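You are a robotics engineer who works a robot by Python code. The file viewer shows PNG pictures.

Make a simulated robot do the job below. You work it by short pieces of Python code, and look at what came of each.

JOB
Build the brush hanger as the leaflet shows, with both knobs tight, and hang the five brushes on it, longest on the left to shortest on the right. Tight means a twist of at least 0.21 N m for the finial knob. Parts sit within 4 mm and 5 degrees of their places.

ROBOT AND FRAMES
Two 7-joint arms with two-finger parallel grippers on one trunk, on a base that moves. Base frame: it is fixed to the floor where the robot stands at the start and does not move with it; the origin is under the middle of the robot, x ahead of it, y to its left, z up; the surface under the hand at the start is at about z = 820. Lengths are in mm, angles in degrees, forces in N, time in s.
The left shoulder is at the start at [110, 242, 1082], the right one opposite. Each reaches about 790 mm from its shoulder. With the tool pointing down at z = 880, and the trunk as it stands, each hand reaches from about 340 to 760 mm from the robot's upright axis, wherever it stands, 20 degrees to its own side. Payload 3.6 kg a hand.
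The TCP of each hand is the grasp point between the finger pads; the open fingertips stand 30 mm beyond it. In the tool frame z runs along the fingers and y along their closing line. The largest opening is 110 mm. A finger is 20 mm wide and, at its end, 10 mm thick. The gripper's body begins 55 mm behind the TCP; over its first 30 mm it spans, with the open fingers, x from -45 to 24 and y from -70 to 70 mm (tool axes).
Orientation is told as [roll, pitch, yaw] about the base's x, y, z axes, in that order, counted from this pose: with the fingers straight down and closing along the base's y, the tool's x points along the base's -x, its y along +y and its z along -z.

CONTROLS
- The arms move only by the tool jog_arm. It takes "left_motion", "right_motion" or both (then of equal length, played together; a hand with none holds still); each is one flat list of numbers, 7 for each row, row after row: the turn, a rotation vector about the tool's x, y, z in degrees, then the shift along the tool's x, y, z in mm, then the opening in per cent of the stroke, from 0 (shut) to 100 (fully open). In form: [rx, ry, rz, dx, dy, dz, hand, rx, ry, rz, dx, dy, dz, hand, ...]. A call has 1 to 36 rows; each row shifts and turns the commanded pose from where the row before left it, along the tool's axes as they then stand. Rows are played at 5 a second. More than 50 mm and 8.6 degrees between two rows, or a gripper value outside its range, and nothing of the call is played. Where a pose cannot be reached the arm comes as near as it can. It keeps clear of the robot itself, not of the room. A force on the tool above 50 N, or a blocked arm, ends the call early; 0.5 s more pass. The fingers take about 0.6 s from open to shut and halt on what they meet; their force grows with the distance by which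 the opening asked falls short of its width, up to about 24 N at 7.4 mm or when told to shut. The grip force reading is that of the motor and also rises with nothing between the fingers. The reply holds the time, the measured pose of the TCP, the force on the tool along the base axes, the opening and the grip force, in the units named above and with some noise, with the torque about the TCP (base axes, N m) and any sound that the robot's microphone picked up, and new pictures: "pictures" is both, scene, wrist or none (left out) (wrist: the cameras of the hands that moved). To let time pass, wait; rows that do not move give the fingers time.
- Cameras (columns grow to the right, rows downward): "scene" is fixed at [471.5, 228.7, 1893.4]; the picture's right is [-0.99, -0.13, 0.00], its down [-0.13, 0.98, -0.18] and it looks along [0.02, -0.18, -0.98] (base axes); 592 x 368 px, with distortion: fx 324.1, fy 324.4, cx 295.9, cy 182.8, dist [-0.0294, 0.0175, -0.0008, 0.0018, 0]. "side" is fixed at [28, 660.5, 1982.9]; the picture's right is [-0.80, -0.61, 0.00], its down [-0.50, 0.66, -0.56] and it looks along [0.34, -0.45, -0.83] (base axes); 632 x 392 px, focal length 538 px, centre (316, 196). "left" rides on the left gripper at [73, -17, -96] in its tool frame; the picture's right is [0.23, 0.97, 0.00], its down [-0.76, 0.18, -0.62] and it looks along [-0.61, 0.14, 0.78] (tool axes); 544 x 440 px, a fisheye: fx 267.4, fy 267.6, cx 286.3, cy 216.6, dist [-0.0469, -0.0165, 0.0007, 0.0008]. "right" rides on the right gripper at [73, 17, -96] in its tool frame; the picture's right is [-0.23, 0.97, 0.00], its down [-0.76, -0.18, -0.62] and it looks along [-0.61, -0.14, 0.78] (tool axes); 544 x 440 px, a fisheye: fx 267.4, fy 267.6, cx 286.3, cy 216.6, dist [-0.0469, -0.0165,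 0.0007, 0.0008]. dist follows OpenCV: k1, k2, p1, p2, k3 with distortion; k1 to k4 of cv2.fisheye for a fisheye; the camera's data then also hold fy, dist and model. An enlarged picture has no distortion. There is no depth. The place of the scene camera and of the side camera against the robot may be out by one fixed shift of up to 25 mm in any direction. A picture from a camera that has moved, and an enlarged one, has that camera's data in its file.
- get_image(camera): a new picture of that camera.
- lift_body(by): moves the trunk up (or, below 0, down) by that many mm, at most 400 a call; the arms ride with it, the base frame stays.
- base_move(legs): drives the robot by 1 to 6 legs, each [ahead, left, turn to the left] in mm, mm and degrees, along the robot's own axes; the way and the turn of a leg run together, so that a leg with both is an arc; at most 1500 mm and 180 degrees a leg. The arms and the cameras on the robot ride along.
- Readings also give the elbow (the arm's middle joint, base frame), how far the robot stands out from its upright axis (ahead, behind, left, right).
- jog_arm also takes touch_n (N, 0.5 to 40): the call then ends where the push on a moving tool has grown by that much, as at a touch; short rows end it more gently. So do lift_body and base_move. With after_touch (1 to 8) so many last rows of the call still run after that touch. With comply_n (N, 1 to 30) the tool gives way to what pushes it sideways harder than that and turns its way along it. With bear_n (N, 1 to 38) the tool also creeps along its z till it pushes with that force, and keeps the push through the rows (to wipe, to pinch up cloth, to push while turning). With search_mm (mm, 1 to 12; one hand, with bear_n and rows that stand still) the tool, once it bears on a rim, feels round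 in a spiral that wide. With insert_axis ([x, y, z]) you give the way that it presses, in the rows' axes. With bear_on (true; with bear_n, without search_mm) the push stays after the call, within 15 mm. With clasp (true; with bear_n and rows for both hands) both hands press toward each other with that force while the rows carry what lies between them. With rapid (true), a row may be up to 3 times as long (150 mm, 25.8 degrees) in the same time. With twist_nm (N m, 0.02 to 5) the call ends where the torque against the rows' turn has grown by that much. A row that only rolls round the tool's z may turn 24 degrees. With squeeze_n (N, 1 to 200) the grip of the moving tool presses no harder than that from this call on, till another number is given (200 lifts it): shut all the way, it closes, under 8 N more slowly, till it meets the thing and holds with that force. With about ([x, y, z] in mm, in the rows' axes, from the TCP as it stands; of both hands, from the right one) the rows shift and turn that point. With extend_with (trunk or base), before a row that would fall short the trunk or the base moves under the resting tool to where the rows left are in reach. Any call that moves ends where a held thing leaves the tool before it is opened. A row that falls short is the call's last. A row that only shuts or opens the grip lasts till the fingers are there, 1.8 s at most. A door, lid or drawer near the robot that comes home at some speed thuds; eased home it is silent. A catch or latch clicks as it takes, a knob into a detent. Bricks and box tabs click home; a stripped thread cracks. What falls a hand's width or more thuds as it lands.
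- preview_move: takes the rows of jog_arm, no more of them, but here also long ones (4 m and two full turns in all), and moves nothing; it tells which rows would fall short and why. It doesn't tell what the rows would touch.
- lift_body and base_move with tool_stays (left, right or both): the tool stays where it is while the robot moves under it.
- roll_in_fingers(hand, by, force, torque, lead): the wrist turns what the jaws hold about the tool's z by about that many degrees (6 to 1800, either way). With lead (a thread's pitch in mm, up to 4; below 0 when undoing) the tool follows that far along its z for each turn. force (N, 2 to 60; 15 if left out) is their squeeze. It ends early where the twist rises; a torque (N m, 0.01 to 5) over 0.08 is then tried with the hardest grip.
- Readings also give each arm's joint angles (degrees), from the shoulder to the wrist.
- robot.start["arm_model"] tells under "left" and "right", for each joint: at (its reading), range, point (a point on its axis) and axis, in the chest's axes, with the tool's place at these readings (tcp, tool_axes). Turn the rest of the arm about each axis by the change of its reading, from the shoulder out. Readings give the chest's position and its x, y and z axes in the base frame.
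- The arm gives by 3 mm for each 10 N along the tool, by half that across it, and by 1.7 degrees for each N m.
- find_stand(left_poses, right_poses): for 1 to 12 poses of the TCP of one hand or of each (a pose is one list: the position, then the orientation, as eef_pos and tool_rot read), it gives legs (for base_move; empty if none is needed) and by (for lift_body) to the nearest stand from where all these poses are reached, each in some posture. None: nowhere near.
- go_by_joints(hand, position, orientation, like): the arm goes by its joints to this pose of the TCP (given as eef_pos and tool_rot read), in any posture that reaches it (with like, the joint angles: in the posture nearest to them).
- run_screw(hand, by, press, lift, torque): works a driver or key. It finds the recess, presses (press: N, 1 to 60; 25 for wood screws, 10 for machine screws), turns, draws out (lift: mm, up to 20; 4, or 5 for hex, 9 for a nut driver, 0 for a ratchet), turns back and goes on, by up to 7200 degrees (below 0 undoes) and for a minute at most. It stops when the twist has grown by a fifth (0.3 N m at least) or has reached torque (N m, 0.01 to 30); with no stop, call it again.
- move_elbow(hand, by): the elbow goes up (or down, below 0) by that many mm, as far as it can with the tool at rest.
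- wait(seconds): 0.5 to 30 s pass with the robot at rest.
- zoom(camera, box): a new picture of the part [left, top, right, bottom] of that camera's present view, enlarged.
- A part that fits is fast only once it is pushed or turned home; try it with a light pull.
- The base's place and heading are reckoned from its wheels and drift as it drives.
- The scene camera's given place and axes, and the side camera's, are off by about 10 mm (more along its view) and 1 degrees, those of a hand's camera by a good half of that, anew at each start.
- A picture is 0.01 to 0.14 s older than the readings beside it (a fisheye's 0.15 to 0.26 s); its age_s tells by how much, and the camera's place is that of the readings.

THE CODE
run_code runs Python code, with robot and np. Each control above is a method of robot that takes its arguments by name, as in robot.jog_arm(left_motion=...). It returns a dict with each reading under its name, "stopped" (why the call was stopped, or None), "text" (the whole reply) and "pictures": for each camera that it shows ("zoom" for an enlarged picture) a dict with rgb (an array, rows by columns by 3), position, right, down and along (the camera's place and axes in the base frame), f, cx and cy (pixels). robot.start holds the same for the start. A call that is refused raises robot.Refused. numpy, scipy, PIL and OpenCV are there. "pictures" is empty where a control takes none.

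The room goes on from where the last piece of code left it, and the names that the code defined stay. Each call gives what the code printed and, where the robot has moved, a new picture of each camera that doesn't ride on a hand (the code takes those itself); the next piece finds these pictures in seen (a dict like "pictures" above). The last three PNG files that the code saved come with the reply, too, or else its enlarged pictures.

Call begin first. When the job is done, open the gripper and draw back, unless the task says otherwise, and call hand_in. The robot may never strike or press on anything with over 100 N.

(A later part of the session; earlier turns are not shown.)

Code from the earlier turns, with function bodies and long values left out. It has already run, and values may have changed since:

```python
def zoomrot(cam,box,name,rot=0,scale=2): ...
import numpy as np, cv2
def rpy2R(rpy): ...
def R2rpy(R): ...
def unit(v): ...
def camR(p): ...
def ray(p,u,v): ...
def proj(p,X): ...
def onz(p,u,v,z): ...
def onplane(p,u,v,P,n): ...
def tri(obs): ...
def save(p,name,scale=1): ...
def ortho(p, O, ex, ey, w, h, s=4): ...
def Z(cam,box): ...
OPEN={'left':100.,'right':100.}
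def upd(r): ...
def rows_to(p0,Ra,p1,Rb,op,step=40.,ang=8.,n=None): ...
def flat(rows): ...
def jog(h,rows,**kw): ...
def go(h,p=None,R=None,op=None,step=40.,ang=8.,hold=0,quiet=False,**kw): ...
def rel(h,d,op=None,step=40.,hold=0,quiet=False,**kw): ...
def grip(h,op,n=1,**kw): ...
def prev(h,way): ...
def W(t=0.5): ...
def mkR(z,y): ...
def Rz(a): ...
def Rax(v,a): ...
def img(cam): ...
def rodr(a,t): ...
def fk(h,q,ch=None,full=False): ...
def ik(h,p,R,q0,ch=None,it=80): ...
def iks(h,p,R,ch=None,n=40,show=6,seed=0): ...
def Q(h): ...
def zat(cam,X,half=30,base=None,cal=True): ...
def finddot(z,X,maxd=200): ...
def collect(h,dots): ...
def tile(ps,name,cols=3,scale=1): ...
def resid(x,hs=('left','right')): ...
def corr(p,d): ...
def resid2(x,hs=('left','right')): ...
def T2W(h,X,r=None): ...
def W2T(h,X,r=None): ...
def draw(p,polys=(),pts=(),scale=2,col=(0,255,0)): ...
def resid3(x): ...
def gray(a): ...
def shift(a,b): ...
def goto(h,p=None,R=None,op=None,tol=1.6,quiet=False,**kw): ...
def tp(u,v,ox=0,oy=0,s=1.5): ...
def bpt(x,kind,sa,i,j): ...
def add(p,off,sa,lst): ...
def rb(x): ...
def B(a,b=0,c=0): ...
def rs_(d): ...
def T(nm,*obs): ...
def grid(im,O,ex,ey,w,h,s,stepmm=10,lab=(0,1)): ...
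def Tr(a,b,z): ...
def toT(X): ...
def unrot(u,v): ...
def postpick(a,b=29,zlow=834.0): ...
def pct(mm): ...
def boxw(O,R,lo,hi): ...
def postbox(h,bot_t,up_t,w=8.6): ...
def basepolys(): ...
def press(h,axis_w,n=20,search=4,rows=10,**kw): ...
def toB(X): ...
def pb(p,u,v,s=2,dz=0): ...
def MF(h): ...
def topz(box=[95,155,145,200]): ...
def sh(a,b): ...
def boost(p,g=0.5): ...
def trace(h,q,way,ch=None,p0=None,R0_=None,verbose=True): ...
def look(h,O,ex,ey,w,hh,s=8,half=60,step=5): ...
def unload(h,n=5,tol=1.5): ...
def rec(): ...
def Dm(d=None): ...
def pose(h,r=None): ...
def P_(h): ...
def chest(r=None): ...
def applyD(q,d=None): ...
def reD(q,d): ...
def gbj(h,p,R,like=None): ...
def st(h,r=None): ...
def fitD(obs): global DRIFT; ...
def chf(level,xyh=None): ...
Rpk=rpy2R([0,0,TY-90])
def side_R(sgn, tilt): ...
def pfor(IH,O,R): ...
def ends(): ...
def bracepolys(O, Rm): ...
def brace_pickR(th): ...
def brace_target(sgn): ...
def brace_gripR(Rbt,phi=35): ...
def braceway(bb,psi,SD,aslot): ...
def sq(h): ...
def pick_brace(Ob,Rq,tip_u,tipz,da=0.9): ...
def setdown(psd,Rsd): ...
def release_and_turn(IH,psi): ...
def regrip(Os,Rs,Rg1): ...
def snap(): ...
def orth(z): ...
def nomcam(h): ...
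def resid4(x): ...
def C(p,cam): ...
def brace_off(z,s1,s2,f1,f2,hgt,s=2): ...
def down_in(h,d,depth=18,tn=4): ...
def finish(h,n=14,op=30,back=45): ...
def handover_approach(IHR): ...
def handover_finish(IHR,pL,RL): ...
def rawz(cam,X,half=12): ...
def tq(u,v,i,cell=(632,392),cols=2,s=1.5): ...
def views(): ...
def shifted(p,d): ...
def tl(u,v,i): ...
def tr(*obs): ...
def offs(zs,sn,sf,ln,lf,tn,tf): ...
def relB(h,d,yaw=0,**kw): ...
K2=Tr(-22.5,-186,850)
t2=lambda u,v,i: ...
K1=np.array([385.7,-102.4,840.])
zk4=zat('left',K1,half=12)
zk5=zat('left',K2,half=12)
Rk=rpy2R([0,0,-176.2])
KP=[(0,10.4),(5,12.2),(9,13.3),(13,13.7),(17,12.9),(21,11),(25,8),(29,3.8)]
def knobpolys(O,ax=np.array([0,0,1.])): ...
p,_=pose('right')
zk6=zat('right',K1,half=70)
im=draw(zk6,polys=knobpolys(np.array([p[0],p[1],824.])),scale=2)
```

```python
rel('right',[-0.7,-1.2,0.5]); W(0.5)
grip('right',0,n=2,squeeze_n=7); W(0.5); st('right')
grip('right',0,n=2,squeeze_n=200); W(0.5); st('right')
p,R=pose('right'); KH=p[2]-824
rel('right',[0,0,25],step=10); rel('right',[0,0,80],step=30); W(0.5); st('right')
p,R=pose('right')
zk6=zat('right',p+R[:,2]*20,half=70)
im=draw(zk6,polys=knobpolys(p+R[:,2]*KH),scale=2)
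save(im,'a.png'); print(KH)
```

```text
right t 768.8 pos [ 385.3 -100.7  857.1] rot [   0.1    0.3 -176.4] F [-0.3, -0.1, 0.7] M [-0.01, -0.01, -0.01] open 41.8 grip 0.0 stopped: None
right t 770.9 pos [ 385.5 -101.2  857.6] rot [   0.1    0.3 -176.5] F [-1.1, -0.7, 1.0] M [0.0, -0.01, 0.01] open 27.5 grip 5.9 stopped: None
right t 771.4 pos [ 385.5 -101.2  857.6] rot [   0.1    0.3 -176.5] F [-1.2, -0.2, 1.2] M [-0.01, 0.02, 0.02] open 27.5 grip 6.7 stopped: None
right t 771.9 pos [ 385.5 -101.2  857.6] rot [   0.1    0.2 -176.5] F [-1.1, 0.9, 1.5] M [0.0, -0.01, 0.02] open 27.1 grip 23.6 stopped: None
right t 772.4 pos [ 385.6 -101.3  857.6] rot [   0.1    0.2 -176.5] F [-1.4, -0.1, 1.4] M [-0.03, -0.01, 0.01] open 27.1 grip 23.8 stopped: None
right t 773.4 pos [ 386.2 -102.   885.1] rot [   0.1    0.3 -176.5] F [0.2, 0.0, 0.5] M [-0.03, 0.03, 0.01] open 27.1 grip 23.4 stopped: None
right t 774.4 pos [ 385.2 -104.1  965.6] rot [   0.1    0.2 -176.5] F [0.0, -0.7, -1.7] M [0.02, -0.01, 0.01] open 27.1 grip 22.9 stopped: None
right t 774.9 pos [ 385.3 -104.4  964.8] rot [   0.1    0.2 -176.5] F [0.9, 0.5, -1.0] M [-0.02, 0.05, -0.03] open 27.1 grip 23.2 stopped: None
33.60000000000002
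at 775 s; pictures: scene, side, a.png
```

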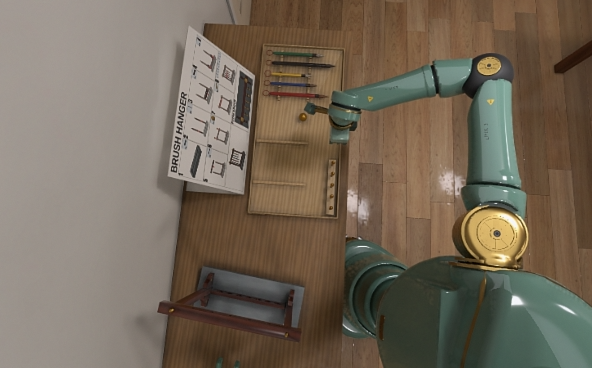

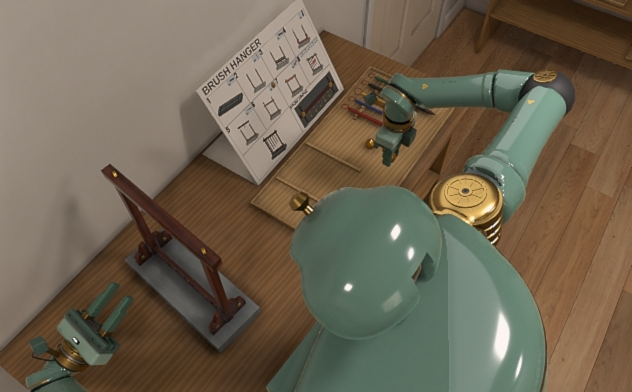

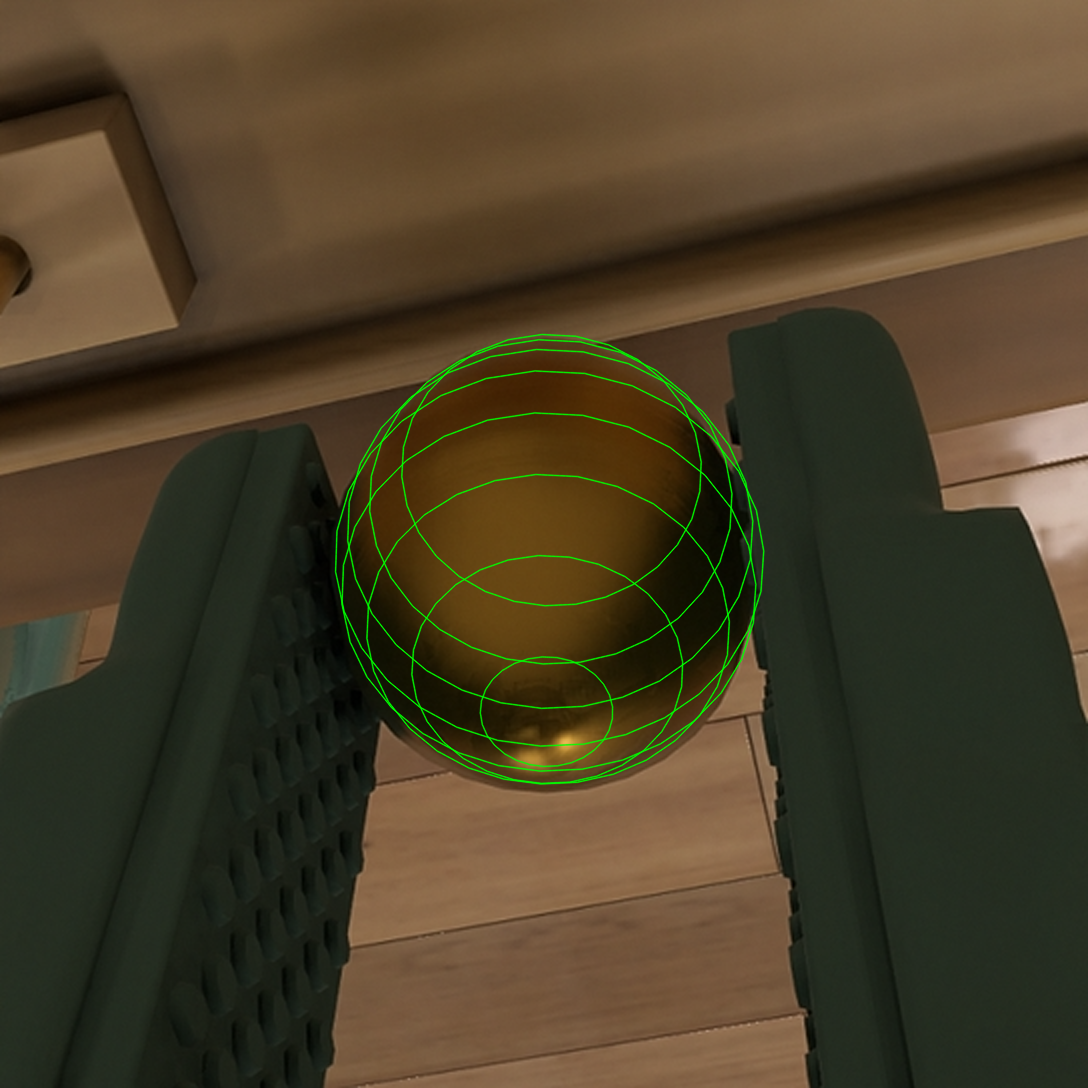

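```python
SNp=B(-124.5,-2,307)
q=trace('right',Q('right'),[(np.array([420,0,1100]),Rk),(np.array([450,200,1260]),Rk),(SNp+[0,0,90],Rk),(SNp+[0,0,25],Rk)])
goto('right',[430,20,1100],Rk); goto('right',[455,220,1260],Rk); goto('right',SNp+[0,0,95],Rk); print(Q('right'))
goto('right',SNp+[0,0,KH+25],Rk); W(0.5); st('right')
def kviews(S):
    p,R=pose('right')
    a=zat('right',S+[0,0,8],half=55); b=zat('left',S+[0,0,12],half=25)
    tile([boost(a,0.7),boost(b,0.7)],'a.png',cols=2,scale=1.7); return a,b
ka,kb=kviews(SNp)
```

```text
[ 420    0 1100] [  91.   87.  -85.  121. -126.  112.   -5.] 0.0 elbow [ 168. -143. 1281.]
    [ 450  200 1260] [ 110.   48.  -75.  115. -123.  140.   14.] 0.0 elbow [ 338.  -46. 1348.]
    [ 456.  416. 1250.] [ 106.   10.  -74.   95. -128.  136.   34.] 0.0 elbow [ 423.  143. 1351.]
    [ 456.  416. 1185.] [  97.   11.  -76.  100. -132.  131.   39.] 0.0 elbow [ 429.  137. 1304.]
right t 777.1 pos [ 430.    20.1 1099.2] rot [  -0.2   -0.1 -176.1] F [0.1, -0.2, -0.9] M [-0.01, 0.01, 0.0] open 27.1 grip 23.4 stopped: None
right t 780.7 pos [ 456.7  220.1 1258.8] rot [  -0.3   -0.3 -176.2] F [-0.5, 0.0, -1.5] M [0.01, 0.0, 0.01] open 27.1 grip 23.3 stopped: None
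right t 783.7 pos [ 456.   414.5 1256.1] rot [   0.2    0.4 -176.2] F [-0.9, -0.1, -0.7] M [-0.03, 0.04, -0.01] open 27.1 grip 23.6 stopped: None
[ 109.7   10.9  -77.4   94.7 -121.   130.4   36.7]
right t 785.3 pos [ 456.   416.8 1218.5] rot [   0.1   -0.2 -176.1] F [-0.4, 0.1, -0.4] M [0.03, 0.0, -0.02] open 27.1 grip 23.4 stopped: None
right t 785.8 pos [ 455.9  416.9 1218.6] rot [   0.1   -0.2 -176.1] F [0.4, 0.0, 0.1] M [-0.01, 0.0, -0.01] open 27.1 grip 23.5 stopped: None
at 786 s; pictures: scene, side, a.png
```

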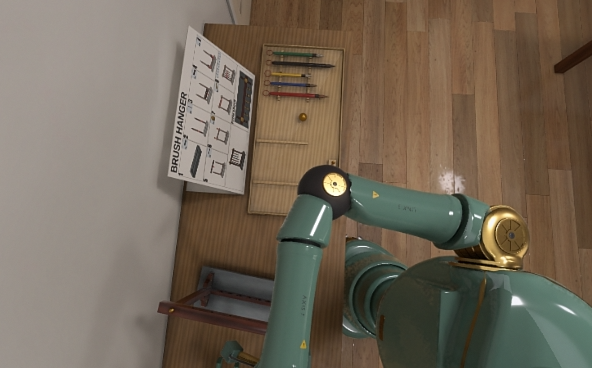

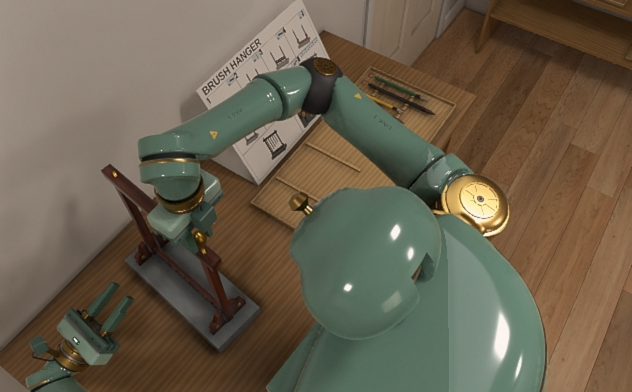

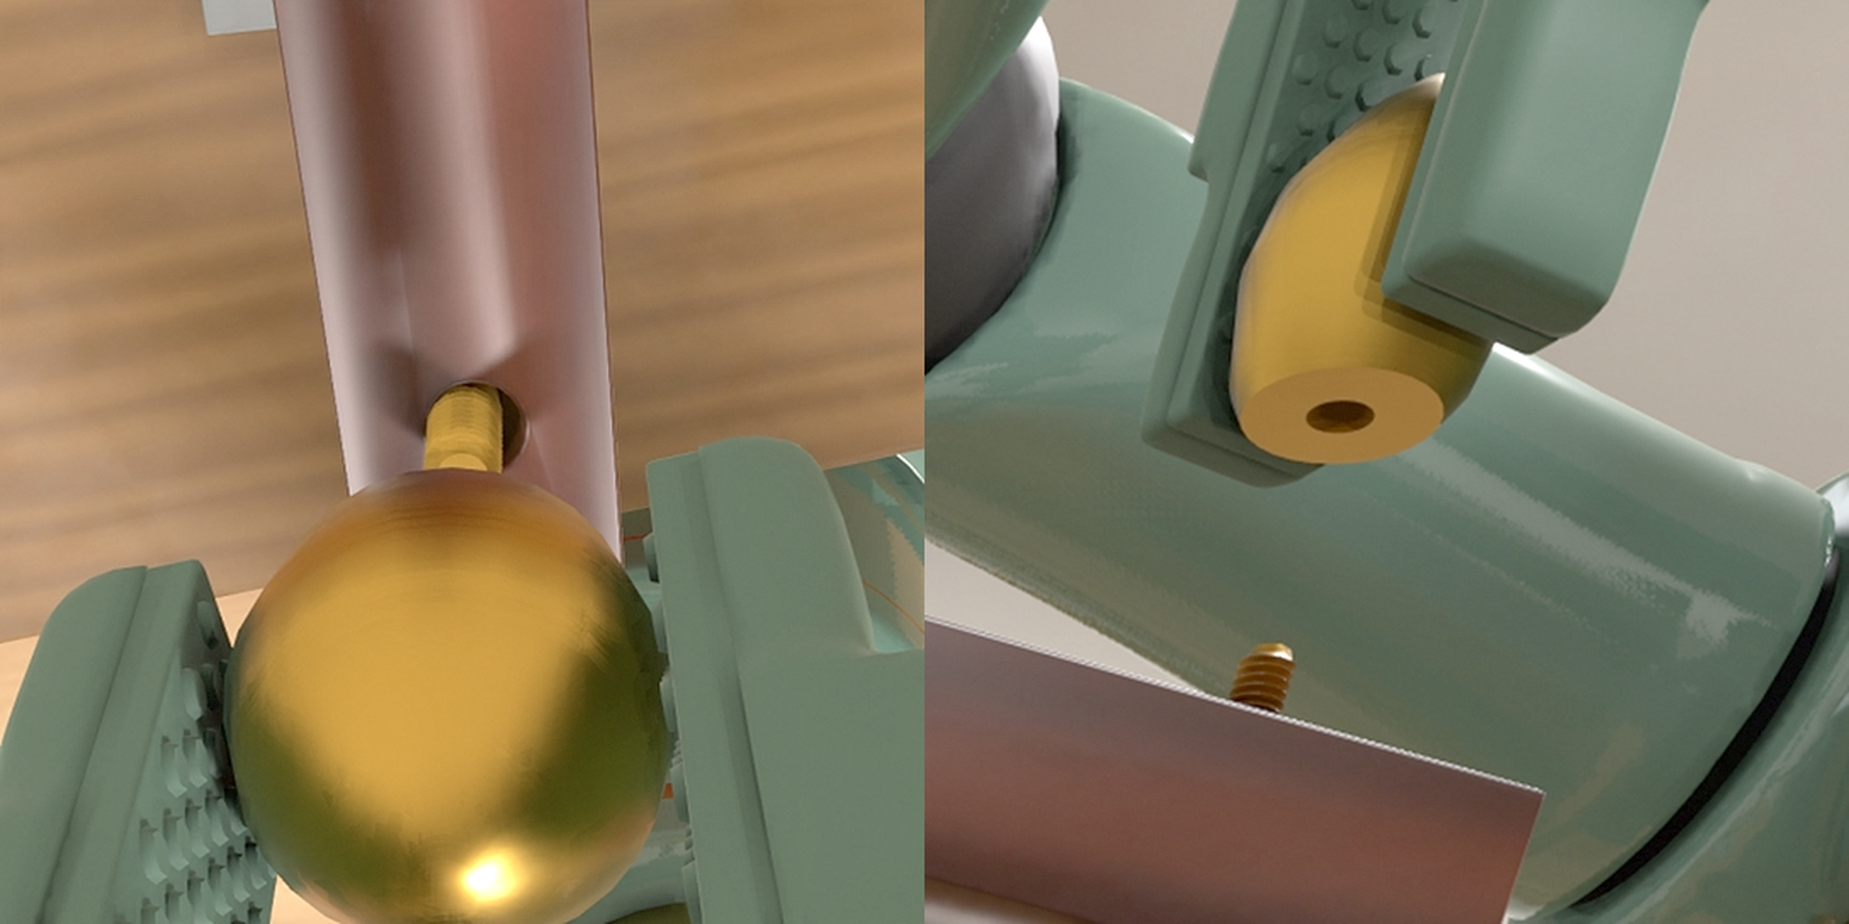

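```python
def t17(u,v,i): return tq(u,v,i,cell=(544,544),s=1.7)
def rayof(p,uv):
    o=np.array(p['position'],float); X=onz(p,uv[0],uv[1],o[2]-100 if True else 0); d=X-o
    rr=ray(p,*uv)
    return rr
print(ray(ka,*t17(462,477,0)))
def fixcam(p,uv,X):
    rr=ray(p,*uv); 
    o,d=(rr if isinstance(rr,tuple) else (np.array(p['position'],float),rr))
    d=d/np.linalg.norm(d); c=o+d*((X-o)@d)
    return shifted(p,X-c),X-c
def koff(ka,kb,tip_r,tip_l,hole_l,h='right'):
    p,R=pose(h); Hh=p+R@np.array([-0.2,0,KH])
    kb2,sh=fixcam(kb,t17(*hole_l,1),Hh)
    X,res=tr((ka,t17(*tip_r,0)),(kb2,t17(*tip_l,1)))
    print('left cam shift',sh.round(1),'tip',X.round(1),toB(X).round(1),'res',np.round(res,2),'tip-hole',(X-Hh).round(1))
    return X,X-Hh
Xs,dk=koff(ka,kb,(462,477),(1273,648),(1340,416))
```

```text
(array([ 516.96,  405.71, 1303.39]), array([-0.4 ,  0.07, -0.91]))
left cam shift [-1.5  1.5  1.1] tip [ 455.2  416.9 1162.2] [-125.3   -1.6  309.3] res [0.07 0.07] tip-hole [ -0.4   0.1 -22.8]
at 786 s; pictures: none, as the robot has not moved
```

```python
rel('right',[-0.4,0.1,-19.5],step=7); W(0.5); st('right')
ka,kb=kviews(SNp)
p,R=pose('right')
im=draw(shifted(kb,[-1.5,1.5,1.1]),polys=knobpolys(p+R[:,2]*KH)[:4]+[np.array([Xs+[0,0,30],Xs-[0,0,30]])],scale=2); save(im,'b.png')
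```

```text
right t 786.8 pos [ 458.   417.6 1197.9] rot [   0.1   -0.2 -176. ] F [-0.6, -0.7, -0.2] M [0.01, -0.03, 0.02] open 27.1 grip 23.5 stopped: None
right t 787.3 pos [ 458.   417.5 1198.1] rot [   0.1   -0.2 -176.1] F [0.3, 0.3, -1.0] M [0.0, -0.02, -0.01] open 27.1 grip 23.4 stopped: None
at 787 s; pictures: scene, side, a.png, b.png
```

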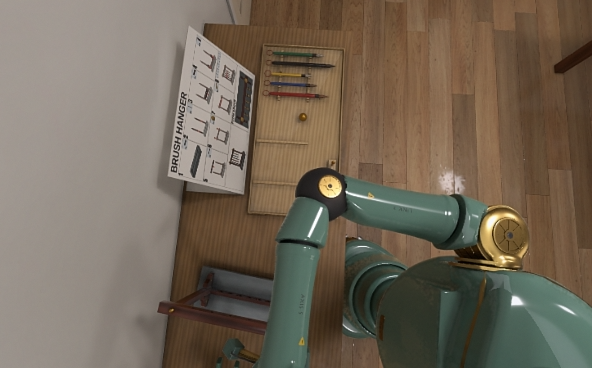

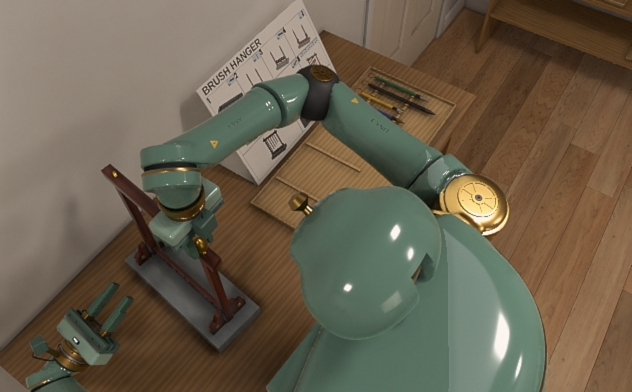

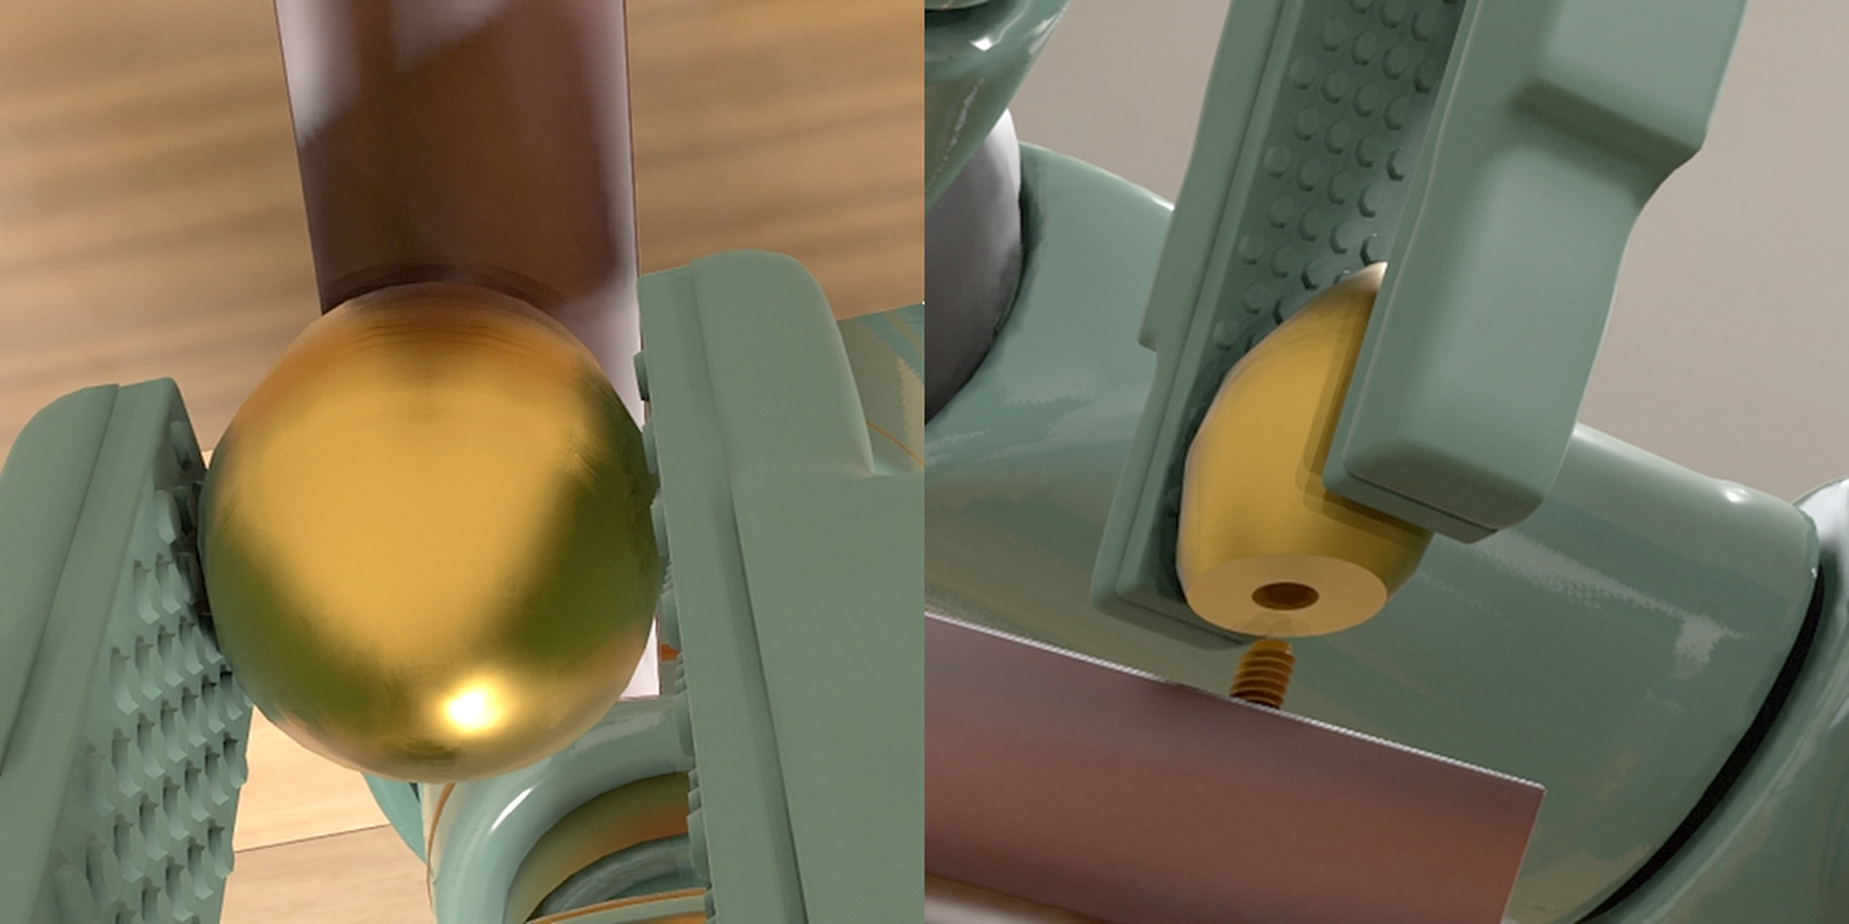

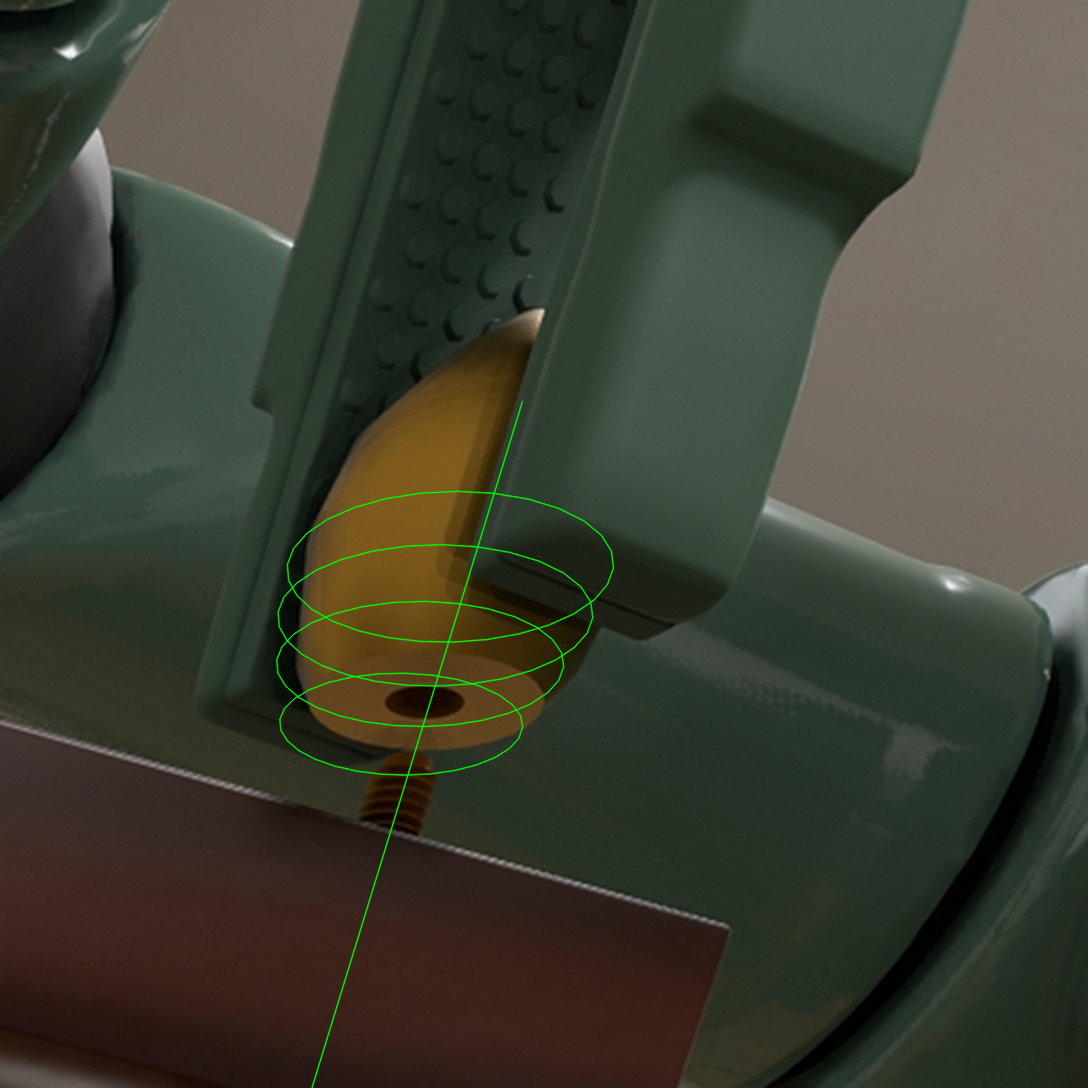

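```python
r=jog('right',[[0,0,0,0,0,1.0,0]]*12,touch_n=3); st('right'); W(0.5); st('right')
ka,kb=kviews(SNp)
```

```text
right t 789.1 pos [ 457.1  420.6 1193.9] rot [   0.1   -0.2 -176.1] F [0.2, -0.2, -0.8] M [-0.01, 0.02, -0.01] open 27.1 grip 23.3 stopped: stopped in row 6 (right hand): the force on the tool changed by as much as was asked; the commanded pose now lies on the row's line, as far along as the tool got
right t 789.6 pos [ 457.2  420.6 1193.9] rot [   0.1   -0.2 -176.1] F [-0.3, -0.5, -0.3] M [0.0, 0.0, 0.01] open 27.1 grip 23.3 stopped: None
at 790 s; pictures: scene, side, a.png
```

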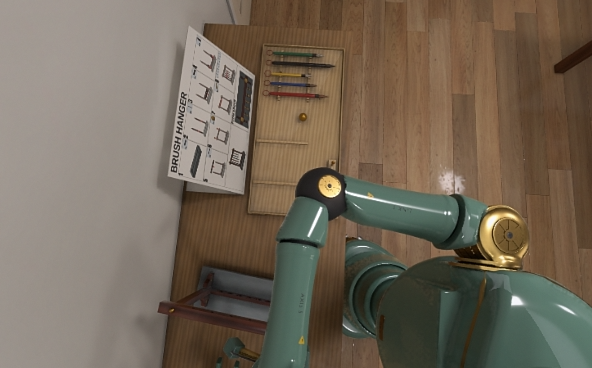

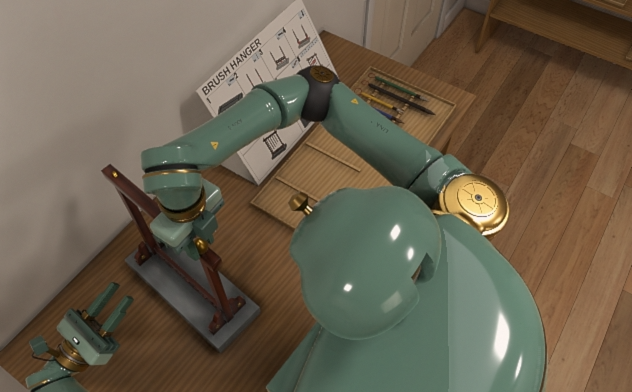

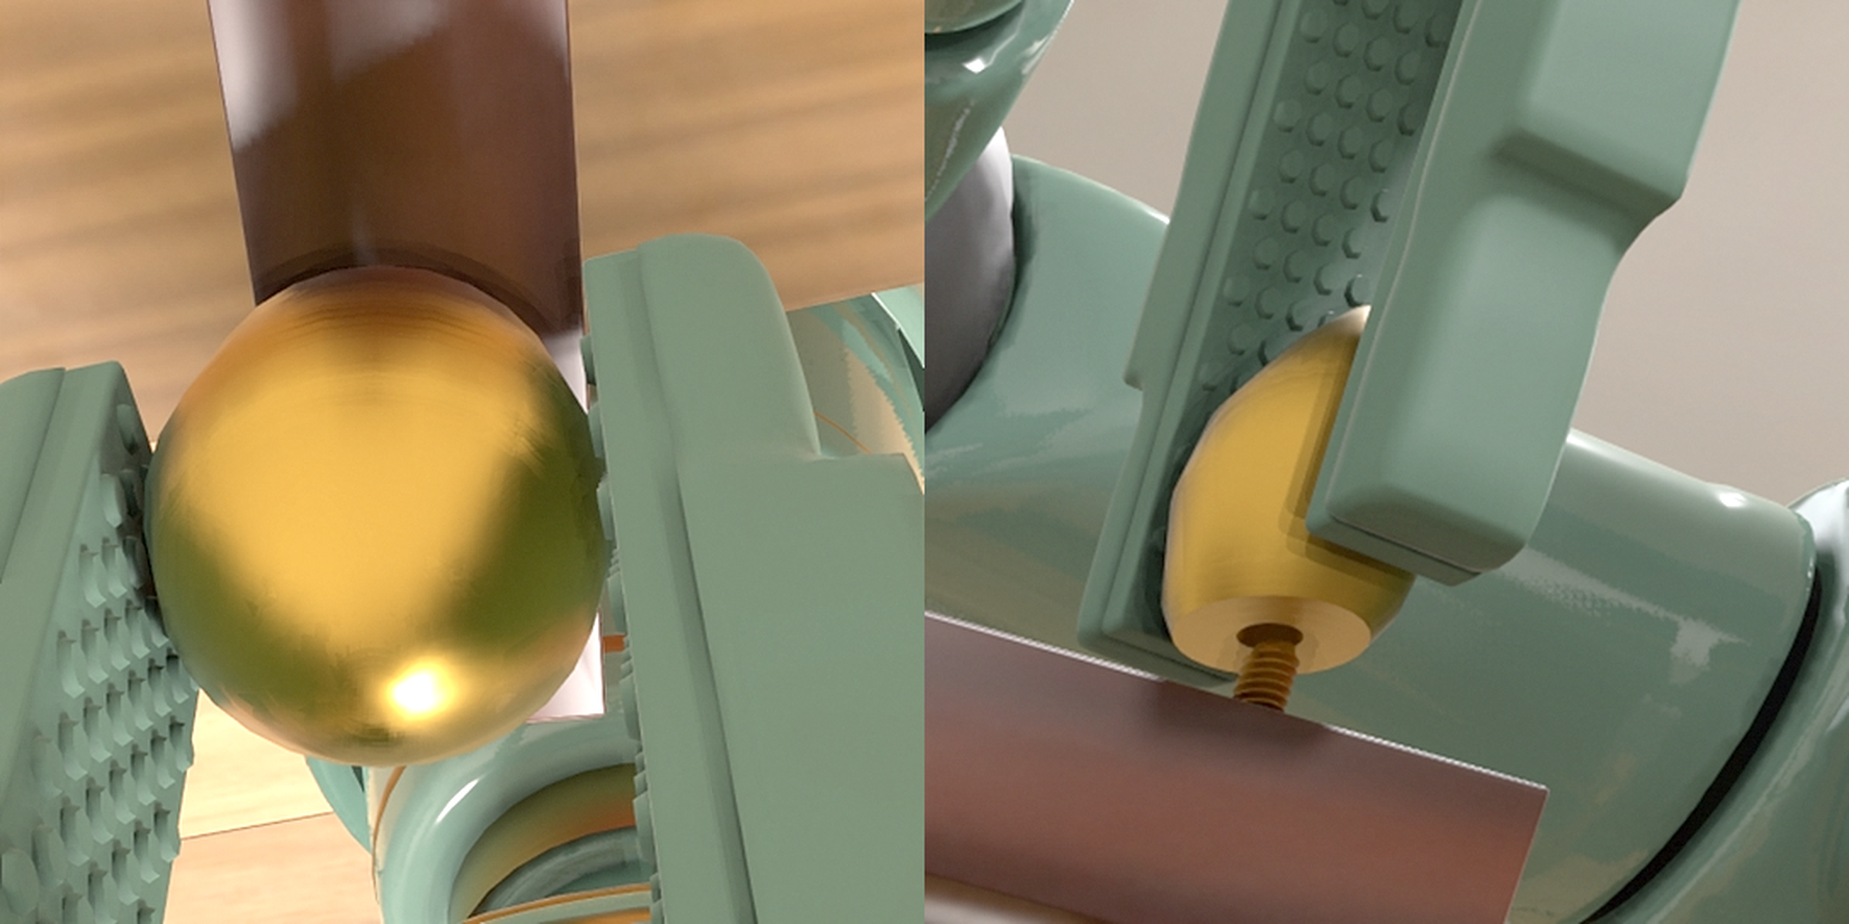

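```python
p,R=pose('right')
def toolpt(z,uv,depth,p,R): return R.T@(onplane(z,uv[0],uv[1],p+R[:,2]*depth,R[:,2])-p)
for dep in (KH+10,KH+11,KH+12):
    L=np.array([toolpt(ka,t17(u,v,0),dep,p,R) for u,v in [(207,0),(257,300)]]); Rr=np.array([toolpt(ka,t17(u,v,0),dep,p,R) for u,v in [(568,0),(581,330),(604,710)]])
    yl=np.polyval(np.polyfit(L[:,0],L[:,1],1),0); yr=np.polyval(np.polyfit(Rr[:,0],Rr[:,1],1),0)
    print(dep,L.round(1).tolist(),Rr.round(1).tolist(),'at x=0',yl,yr,(yl+yr)/2)
print(R[:,1])
```

```text
43.60000000000002 [[24.5, -5.5, 43.6], [5.4, -7.7, 43.6]] [[19.7, 15.6, 43.6], [-1.4, 12.6, 43.6], [-32.2, 9.0, 43.6]] at x=0 -8.30262946541814 12.987138214301952 2.3422543744419064
44.60000000000002 [[24.2, -5.6, 44.6], [4.9, -7.9, 44.6]] [[19.4, 15.6, 44.6], [-1.9, 12.6, 44.6], [-32.9, 8.9, 44.6]] at x=0 -8.433671663896243 13.027135376554622 2.296731856329189
45.60000000000002 [[23.9, -5.8, 45.6], [4.5, -8.0, 45.6]] [[19.1, 15.6, 45.6], [-2.4, 12.6, 45.6], [-33.6, 8.9, 45.6]] at x=0 -8.564713862374424 13.067132538807257 2.251209338216417
[ 0.07 -1.    0.  ]
at 790 s; pictures: none, as the robot has not moved
```

```python
zb=p[2]-KH
print(onz(kb,*t17(1278,645,1),zb)-onz(kb,*t17(1270,636,1),zb), onz(kb,*t17(1278,642,1),zb)-onz(kb,*t17(1270,636,1),zb))
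rel('right',[0,0,1.5]); rel('right',[-1.3,-1.4,0]); W(0.5)
r=jog('right',[[0,0,0,0,0,1.0,0]]*8,touch_n=3); st('right'); W(0.5); st('right')
ka,kb=kviews(SNp)
```

```text
[-1.95 -1.24  0.  ] [-1.5  -0.66  0.  ]
right t 790.2 pos [ 458.1  416.9 1197.5] rot [   0.1   -0.2 -176.1] F [0.2, 0.1, -0.7] M [0.0, 0.02, -0.03] open 27.1 grip 23.0 stopped: None
right t 790.6 pos [ 457.6  416.2 1196.4] rot [   0.1   -0.2 -176.1] F [0.8, 0.5, -0.2] M [0.01, 0.01, 0.01] open 27.1 grip 23.5 stopped: None
right t 793.2 pos [ 457.9  417.4 1188.9] rot [   0.1   -0.1 -176.1] F [0.1, -0.8, -0.3] M [-0.02, -0.02, -0.02] open 27.1 grip 23.0 stopped: stopped in row 8 (right hand): the force on the tool changed by as much as was asked; the commanded pose now lies on the row's line, as far along as the tool got
right t 793.7 pos [ 457.9  417.3 1188.9] rot [   0.1   -0.1 -176.1] F [1.2, 0.1, 0.4] M [0.02, -0.02, 0.02] open 27.1 grip 23.4 stopped: None
at 794 s; pictures: scene, side, a.png
```

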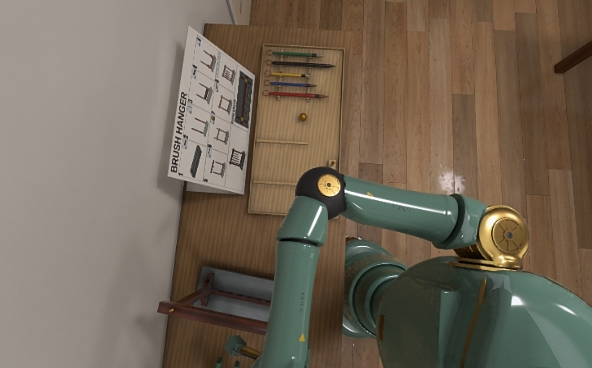

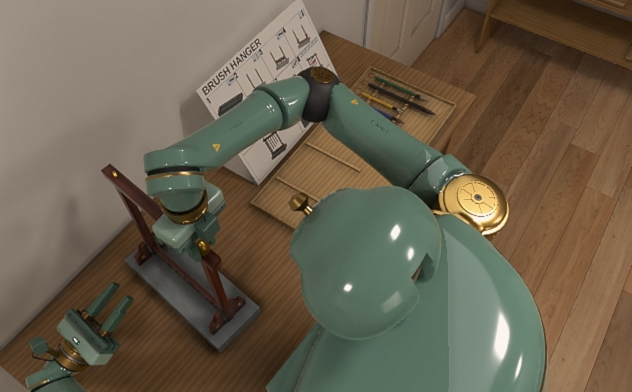

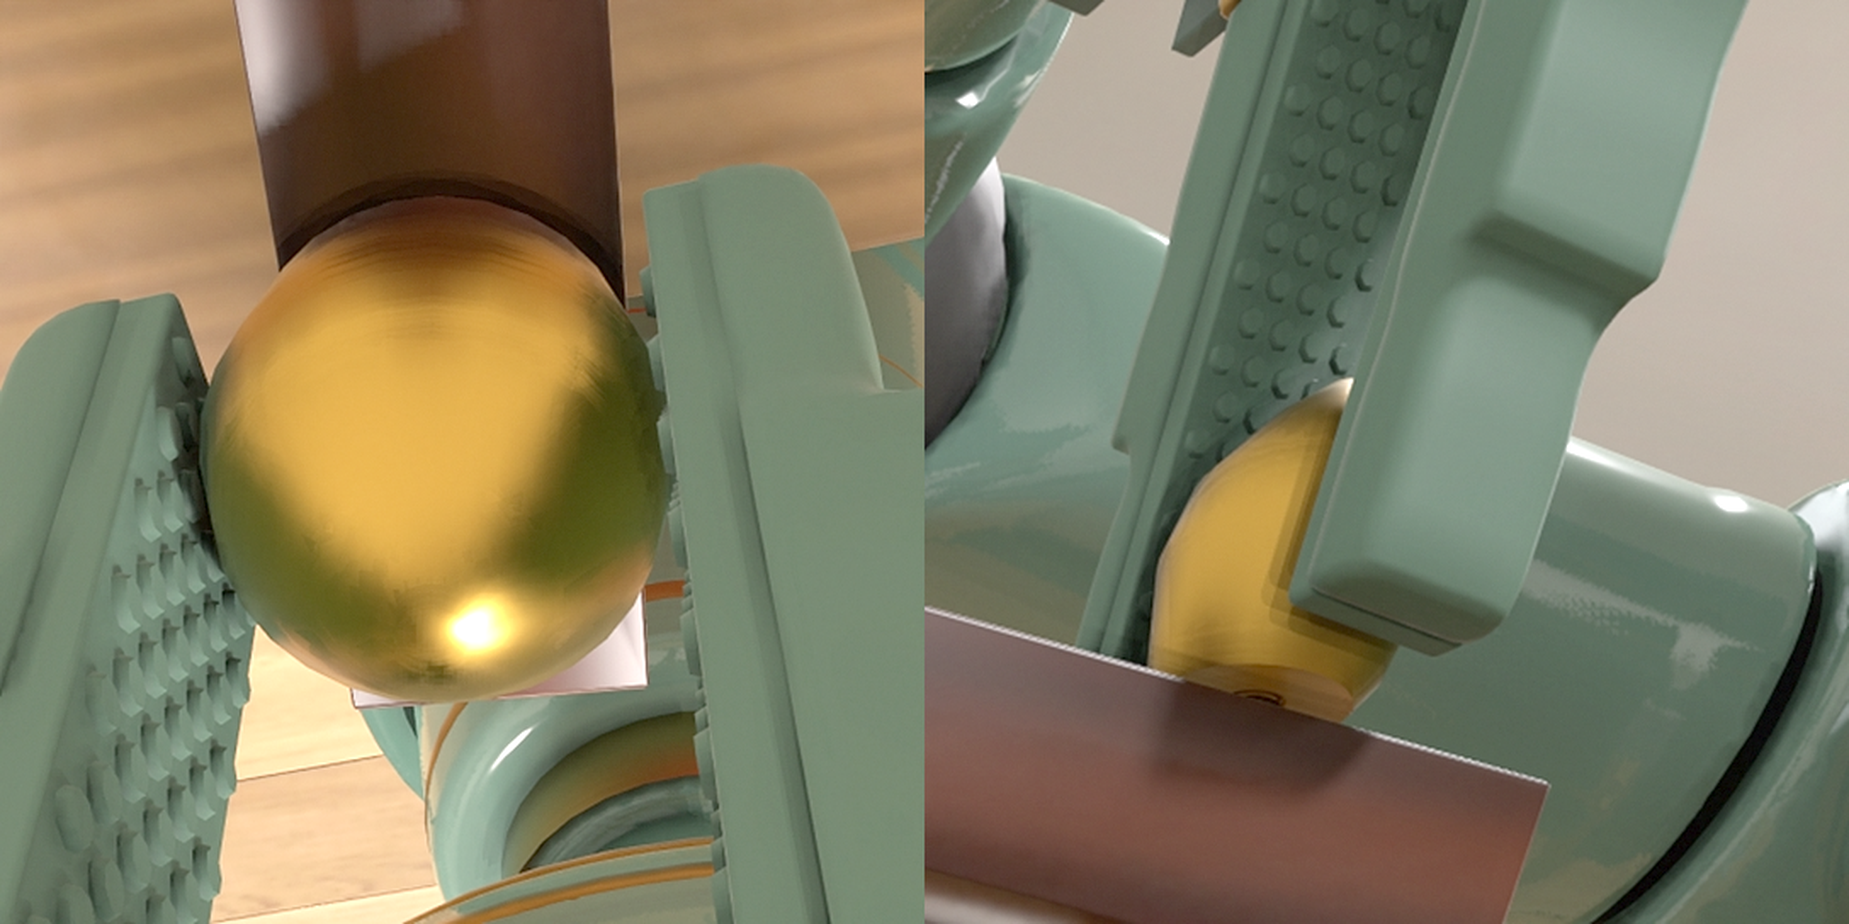

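```python
goto('left',B(-40,160,212),side_R(-1,-8)); print(Q('left')); W(0.5)
def gap(S,half=22,nm='a.png'):
    b=zat('left',S+[0,0,-4],half=half); return b
g0=gap(SNp)
r=press('right',[0,0,-1],3,None,4)
r=upd(robot.roll_in_fingers(hand='right',by=360,force=12,lead=1.25)); print(r['text']); 
OPEN['right']=r['right_opening']/1.1
W(0.5)
g1=gap(SNp); a=zat('right',SNp+[0,0,8],half=65)
tile([boost(g0,.7),boost(g1,.7),boost(a,.7)],'a.png',cols=3,scale=1.2)
```

```text
left t 796.8 pos [ 551.6  571.7 1067.4] rot [179.6  82.  -93.8] F [-0.6, -0.9, -0.2] M [-0.01, -0.01, 0.01] open 32.3 grip 0.1 stopped: None
[  40.7   37.6  -41.7   72.3  -57.6   90.9 -124. ]
right t 798.3 pos [ 457.9  417.9 1188.9] rot [   0.1   -0.1 -176.1] F [-0.4, 0.3, 3.6] M [-0.06, -0.01, -0.02] open 27.1 grip 23.3 stopped: None
time: 822.7
left_eef_pos: [551.1, 571.1, 1066.8]
left_tool_rot: [179.7, 82.0, -93.7]
left_contact_force: [0.0, -0.1, 0.6]
left_mean force: [-0.07, 0.13, -0.15]
left_moment: [-0.01, 0.0, -0.03]
left_opening: 32.3
left_grip_force: 0.0
left_joint angles: [40.7, 37.5, -41.8, 72.1, -57.7, 91.0, -124.1]
left_elbow: [284.4, 826.9, 1083.1]
right_eef_pos: [456.4, 416.9, 1187.7]
right_tool_rot: [0.0, -0.5, -175.7]
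right_contact_force: [0.6, 0.5, 0.3]
right_mean force: [-0.06, 0.25, 0.17]
right_moment: [-0.01, -0.02, 0.0]
right_opening: 42.1
right_grip_force: 0.1
right_joint angles: [108.3, 12.3, -87.6, 99.3, -112.6, 113.6, 46.4]
right_elbow: [418.6, 132.6, 1354.2]
trunk travel left (down, up): [-394.0, 369.0]
robot x, y, heading: [63.4, 408.1, 0.3]
stands out: [555.0, 318.0, 492.0, 331.0]
chest position: [96.0, 408.3, 1280.8]
chest axes: [[0.997, 0.0072, -0.0767], [-0.0073, 1.0, -0.0001], [0.0767, 0.0007, 0.9971]]
fingers rolled: 360.0
strokes: 4
at 823 s; pictures: scene, side, a.png
```

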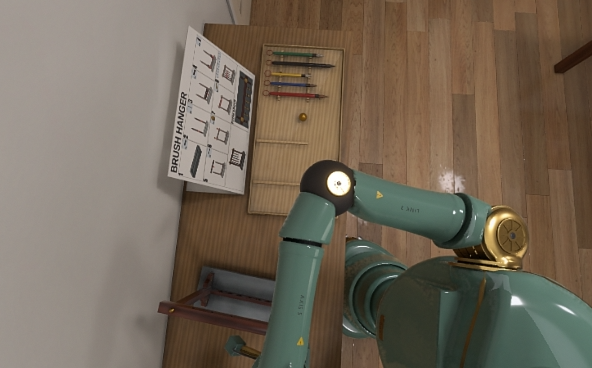

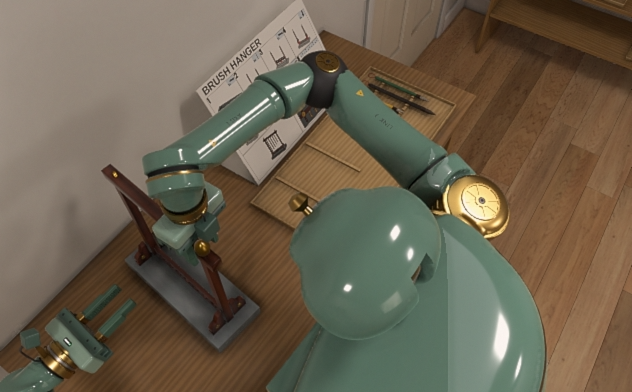

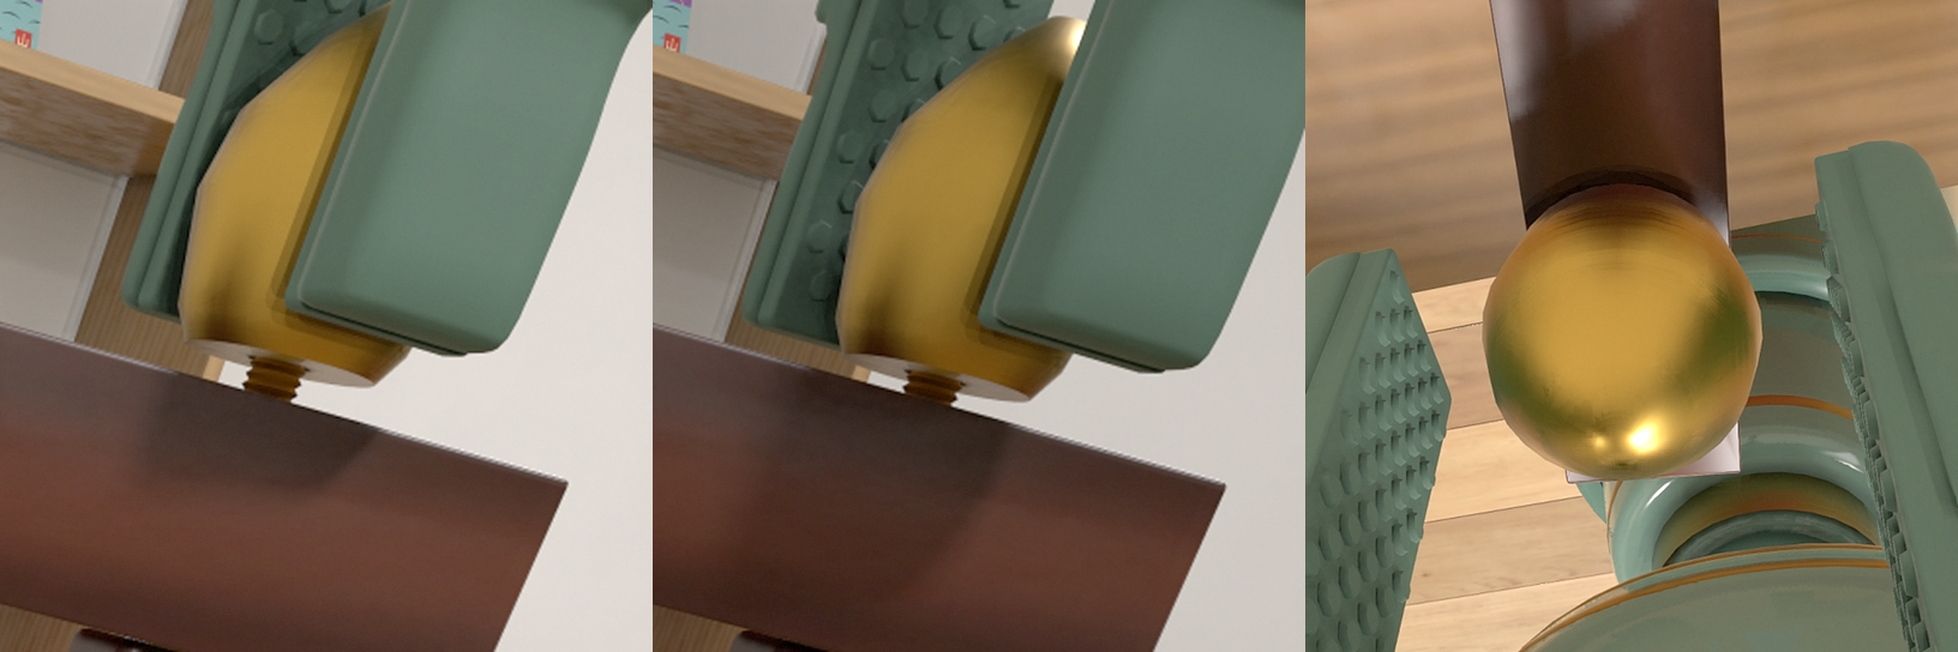

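```python
def roll(h,by,**kw):
    r=upd(robot.roll_in_fingers(hand=h,by=by,**kw)); OPEN[h]=r[h+'_opening']/1.1
    print({k:v for k,v in r.items() if k not in('text','pictures') and not k.startswith(('left','chest','trunk','stands','robot'))})
    return r
r=roll('right',1800,force=12,lead=1.25,torque=0.3)
W(0.5)
g2=gap(SNp); a=zat('right',SNp+[0,0,8],half=65)
tile([boost(g1,.7),boost(g2,.7),boost(a,.7)],'a.png',cols=3,scale=1.2)
```

```text
{'stopped': 'it turns too hard, or the strokes slip, at about 0.21 N m', 'time': 898.4, 'right_eef_pos': [454.5, 418.3, 1186.1], 'right_tool_rot': [-0.3, -0.3, 144.1], 'right_contact_force': [0.4, -0.6, -0.6], 'right_mean force': [0.08, 0.14, 0.29], 'right_moment': [0.01, 0.02, 0.01], 'right_opening': 42.4, 'right_grip_force': 0.0, 'right_joint angles': [111.3, 12.5, -91.0, 100.1, -108.0, 108.5, 88.9], 'right_elbow': [413.2, 129.7, 1371.4], 'fingers rolled': 1121.0, 'strokes': 9}
at 899 s; pictures: scene, side, a.png
```

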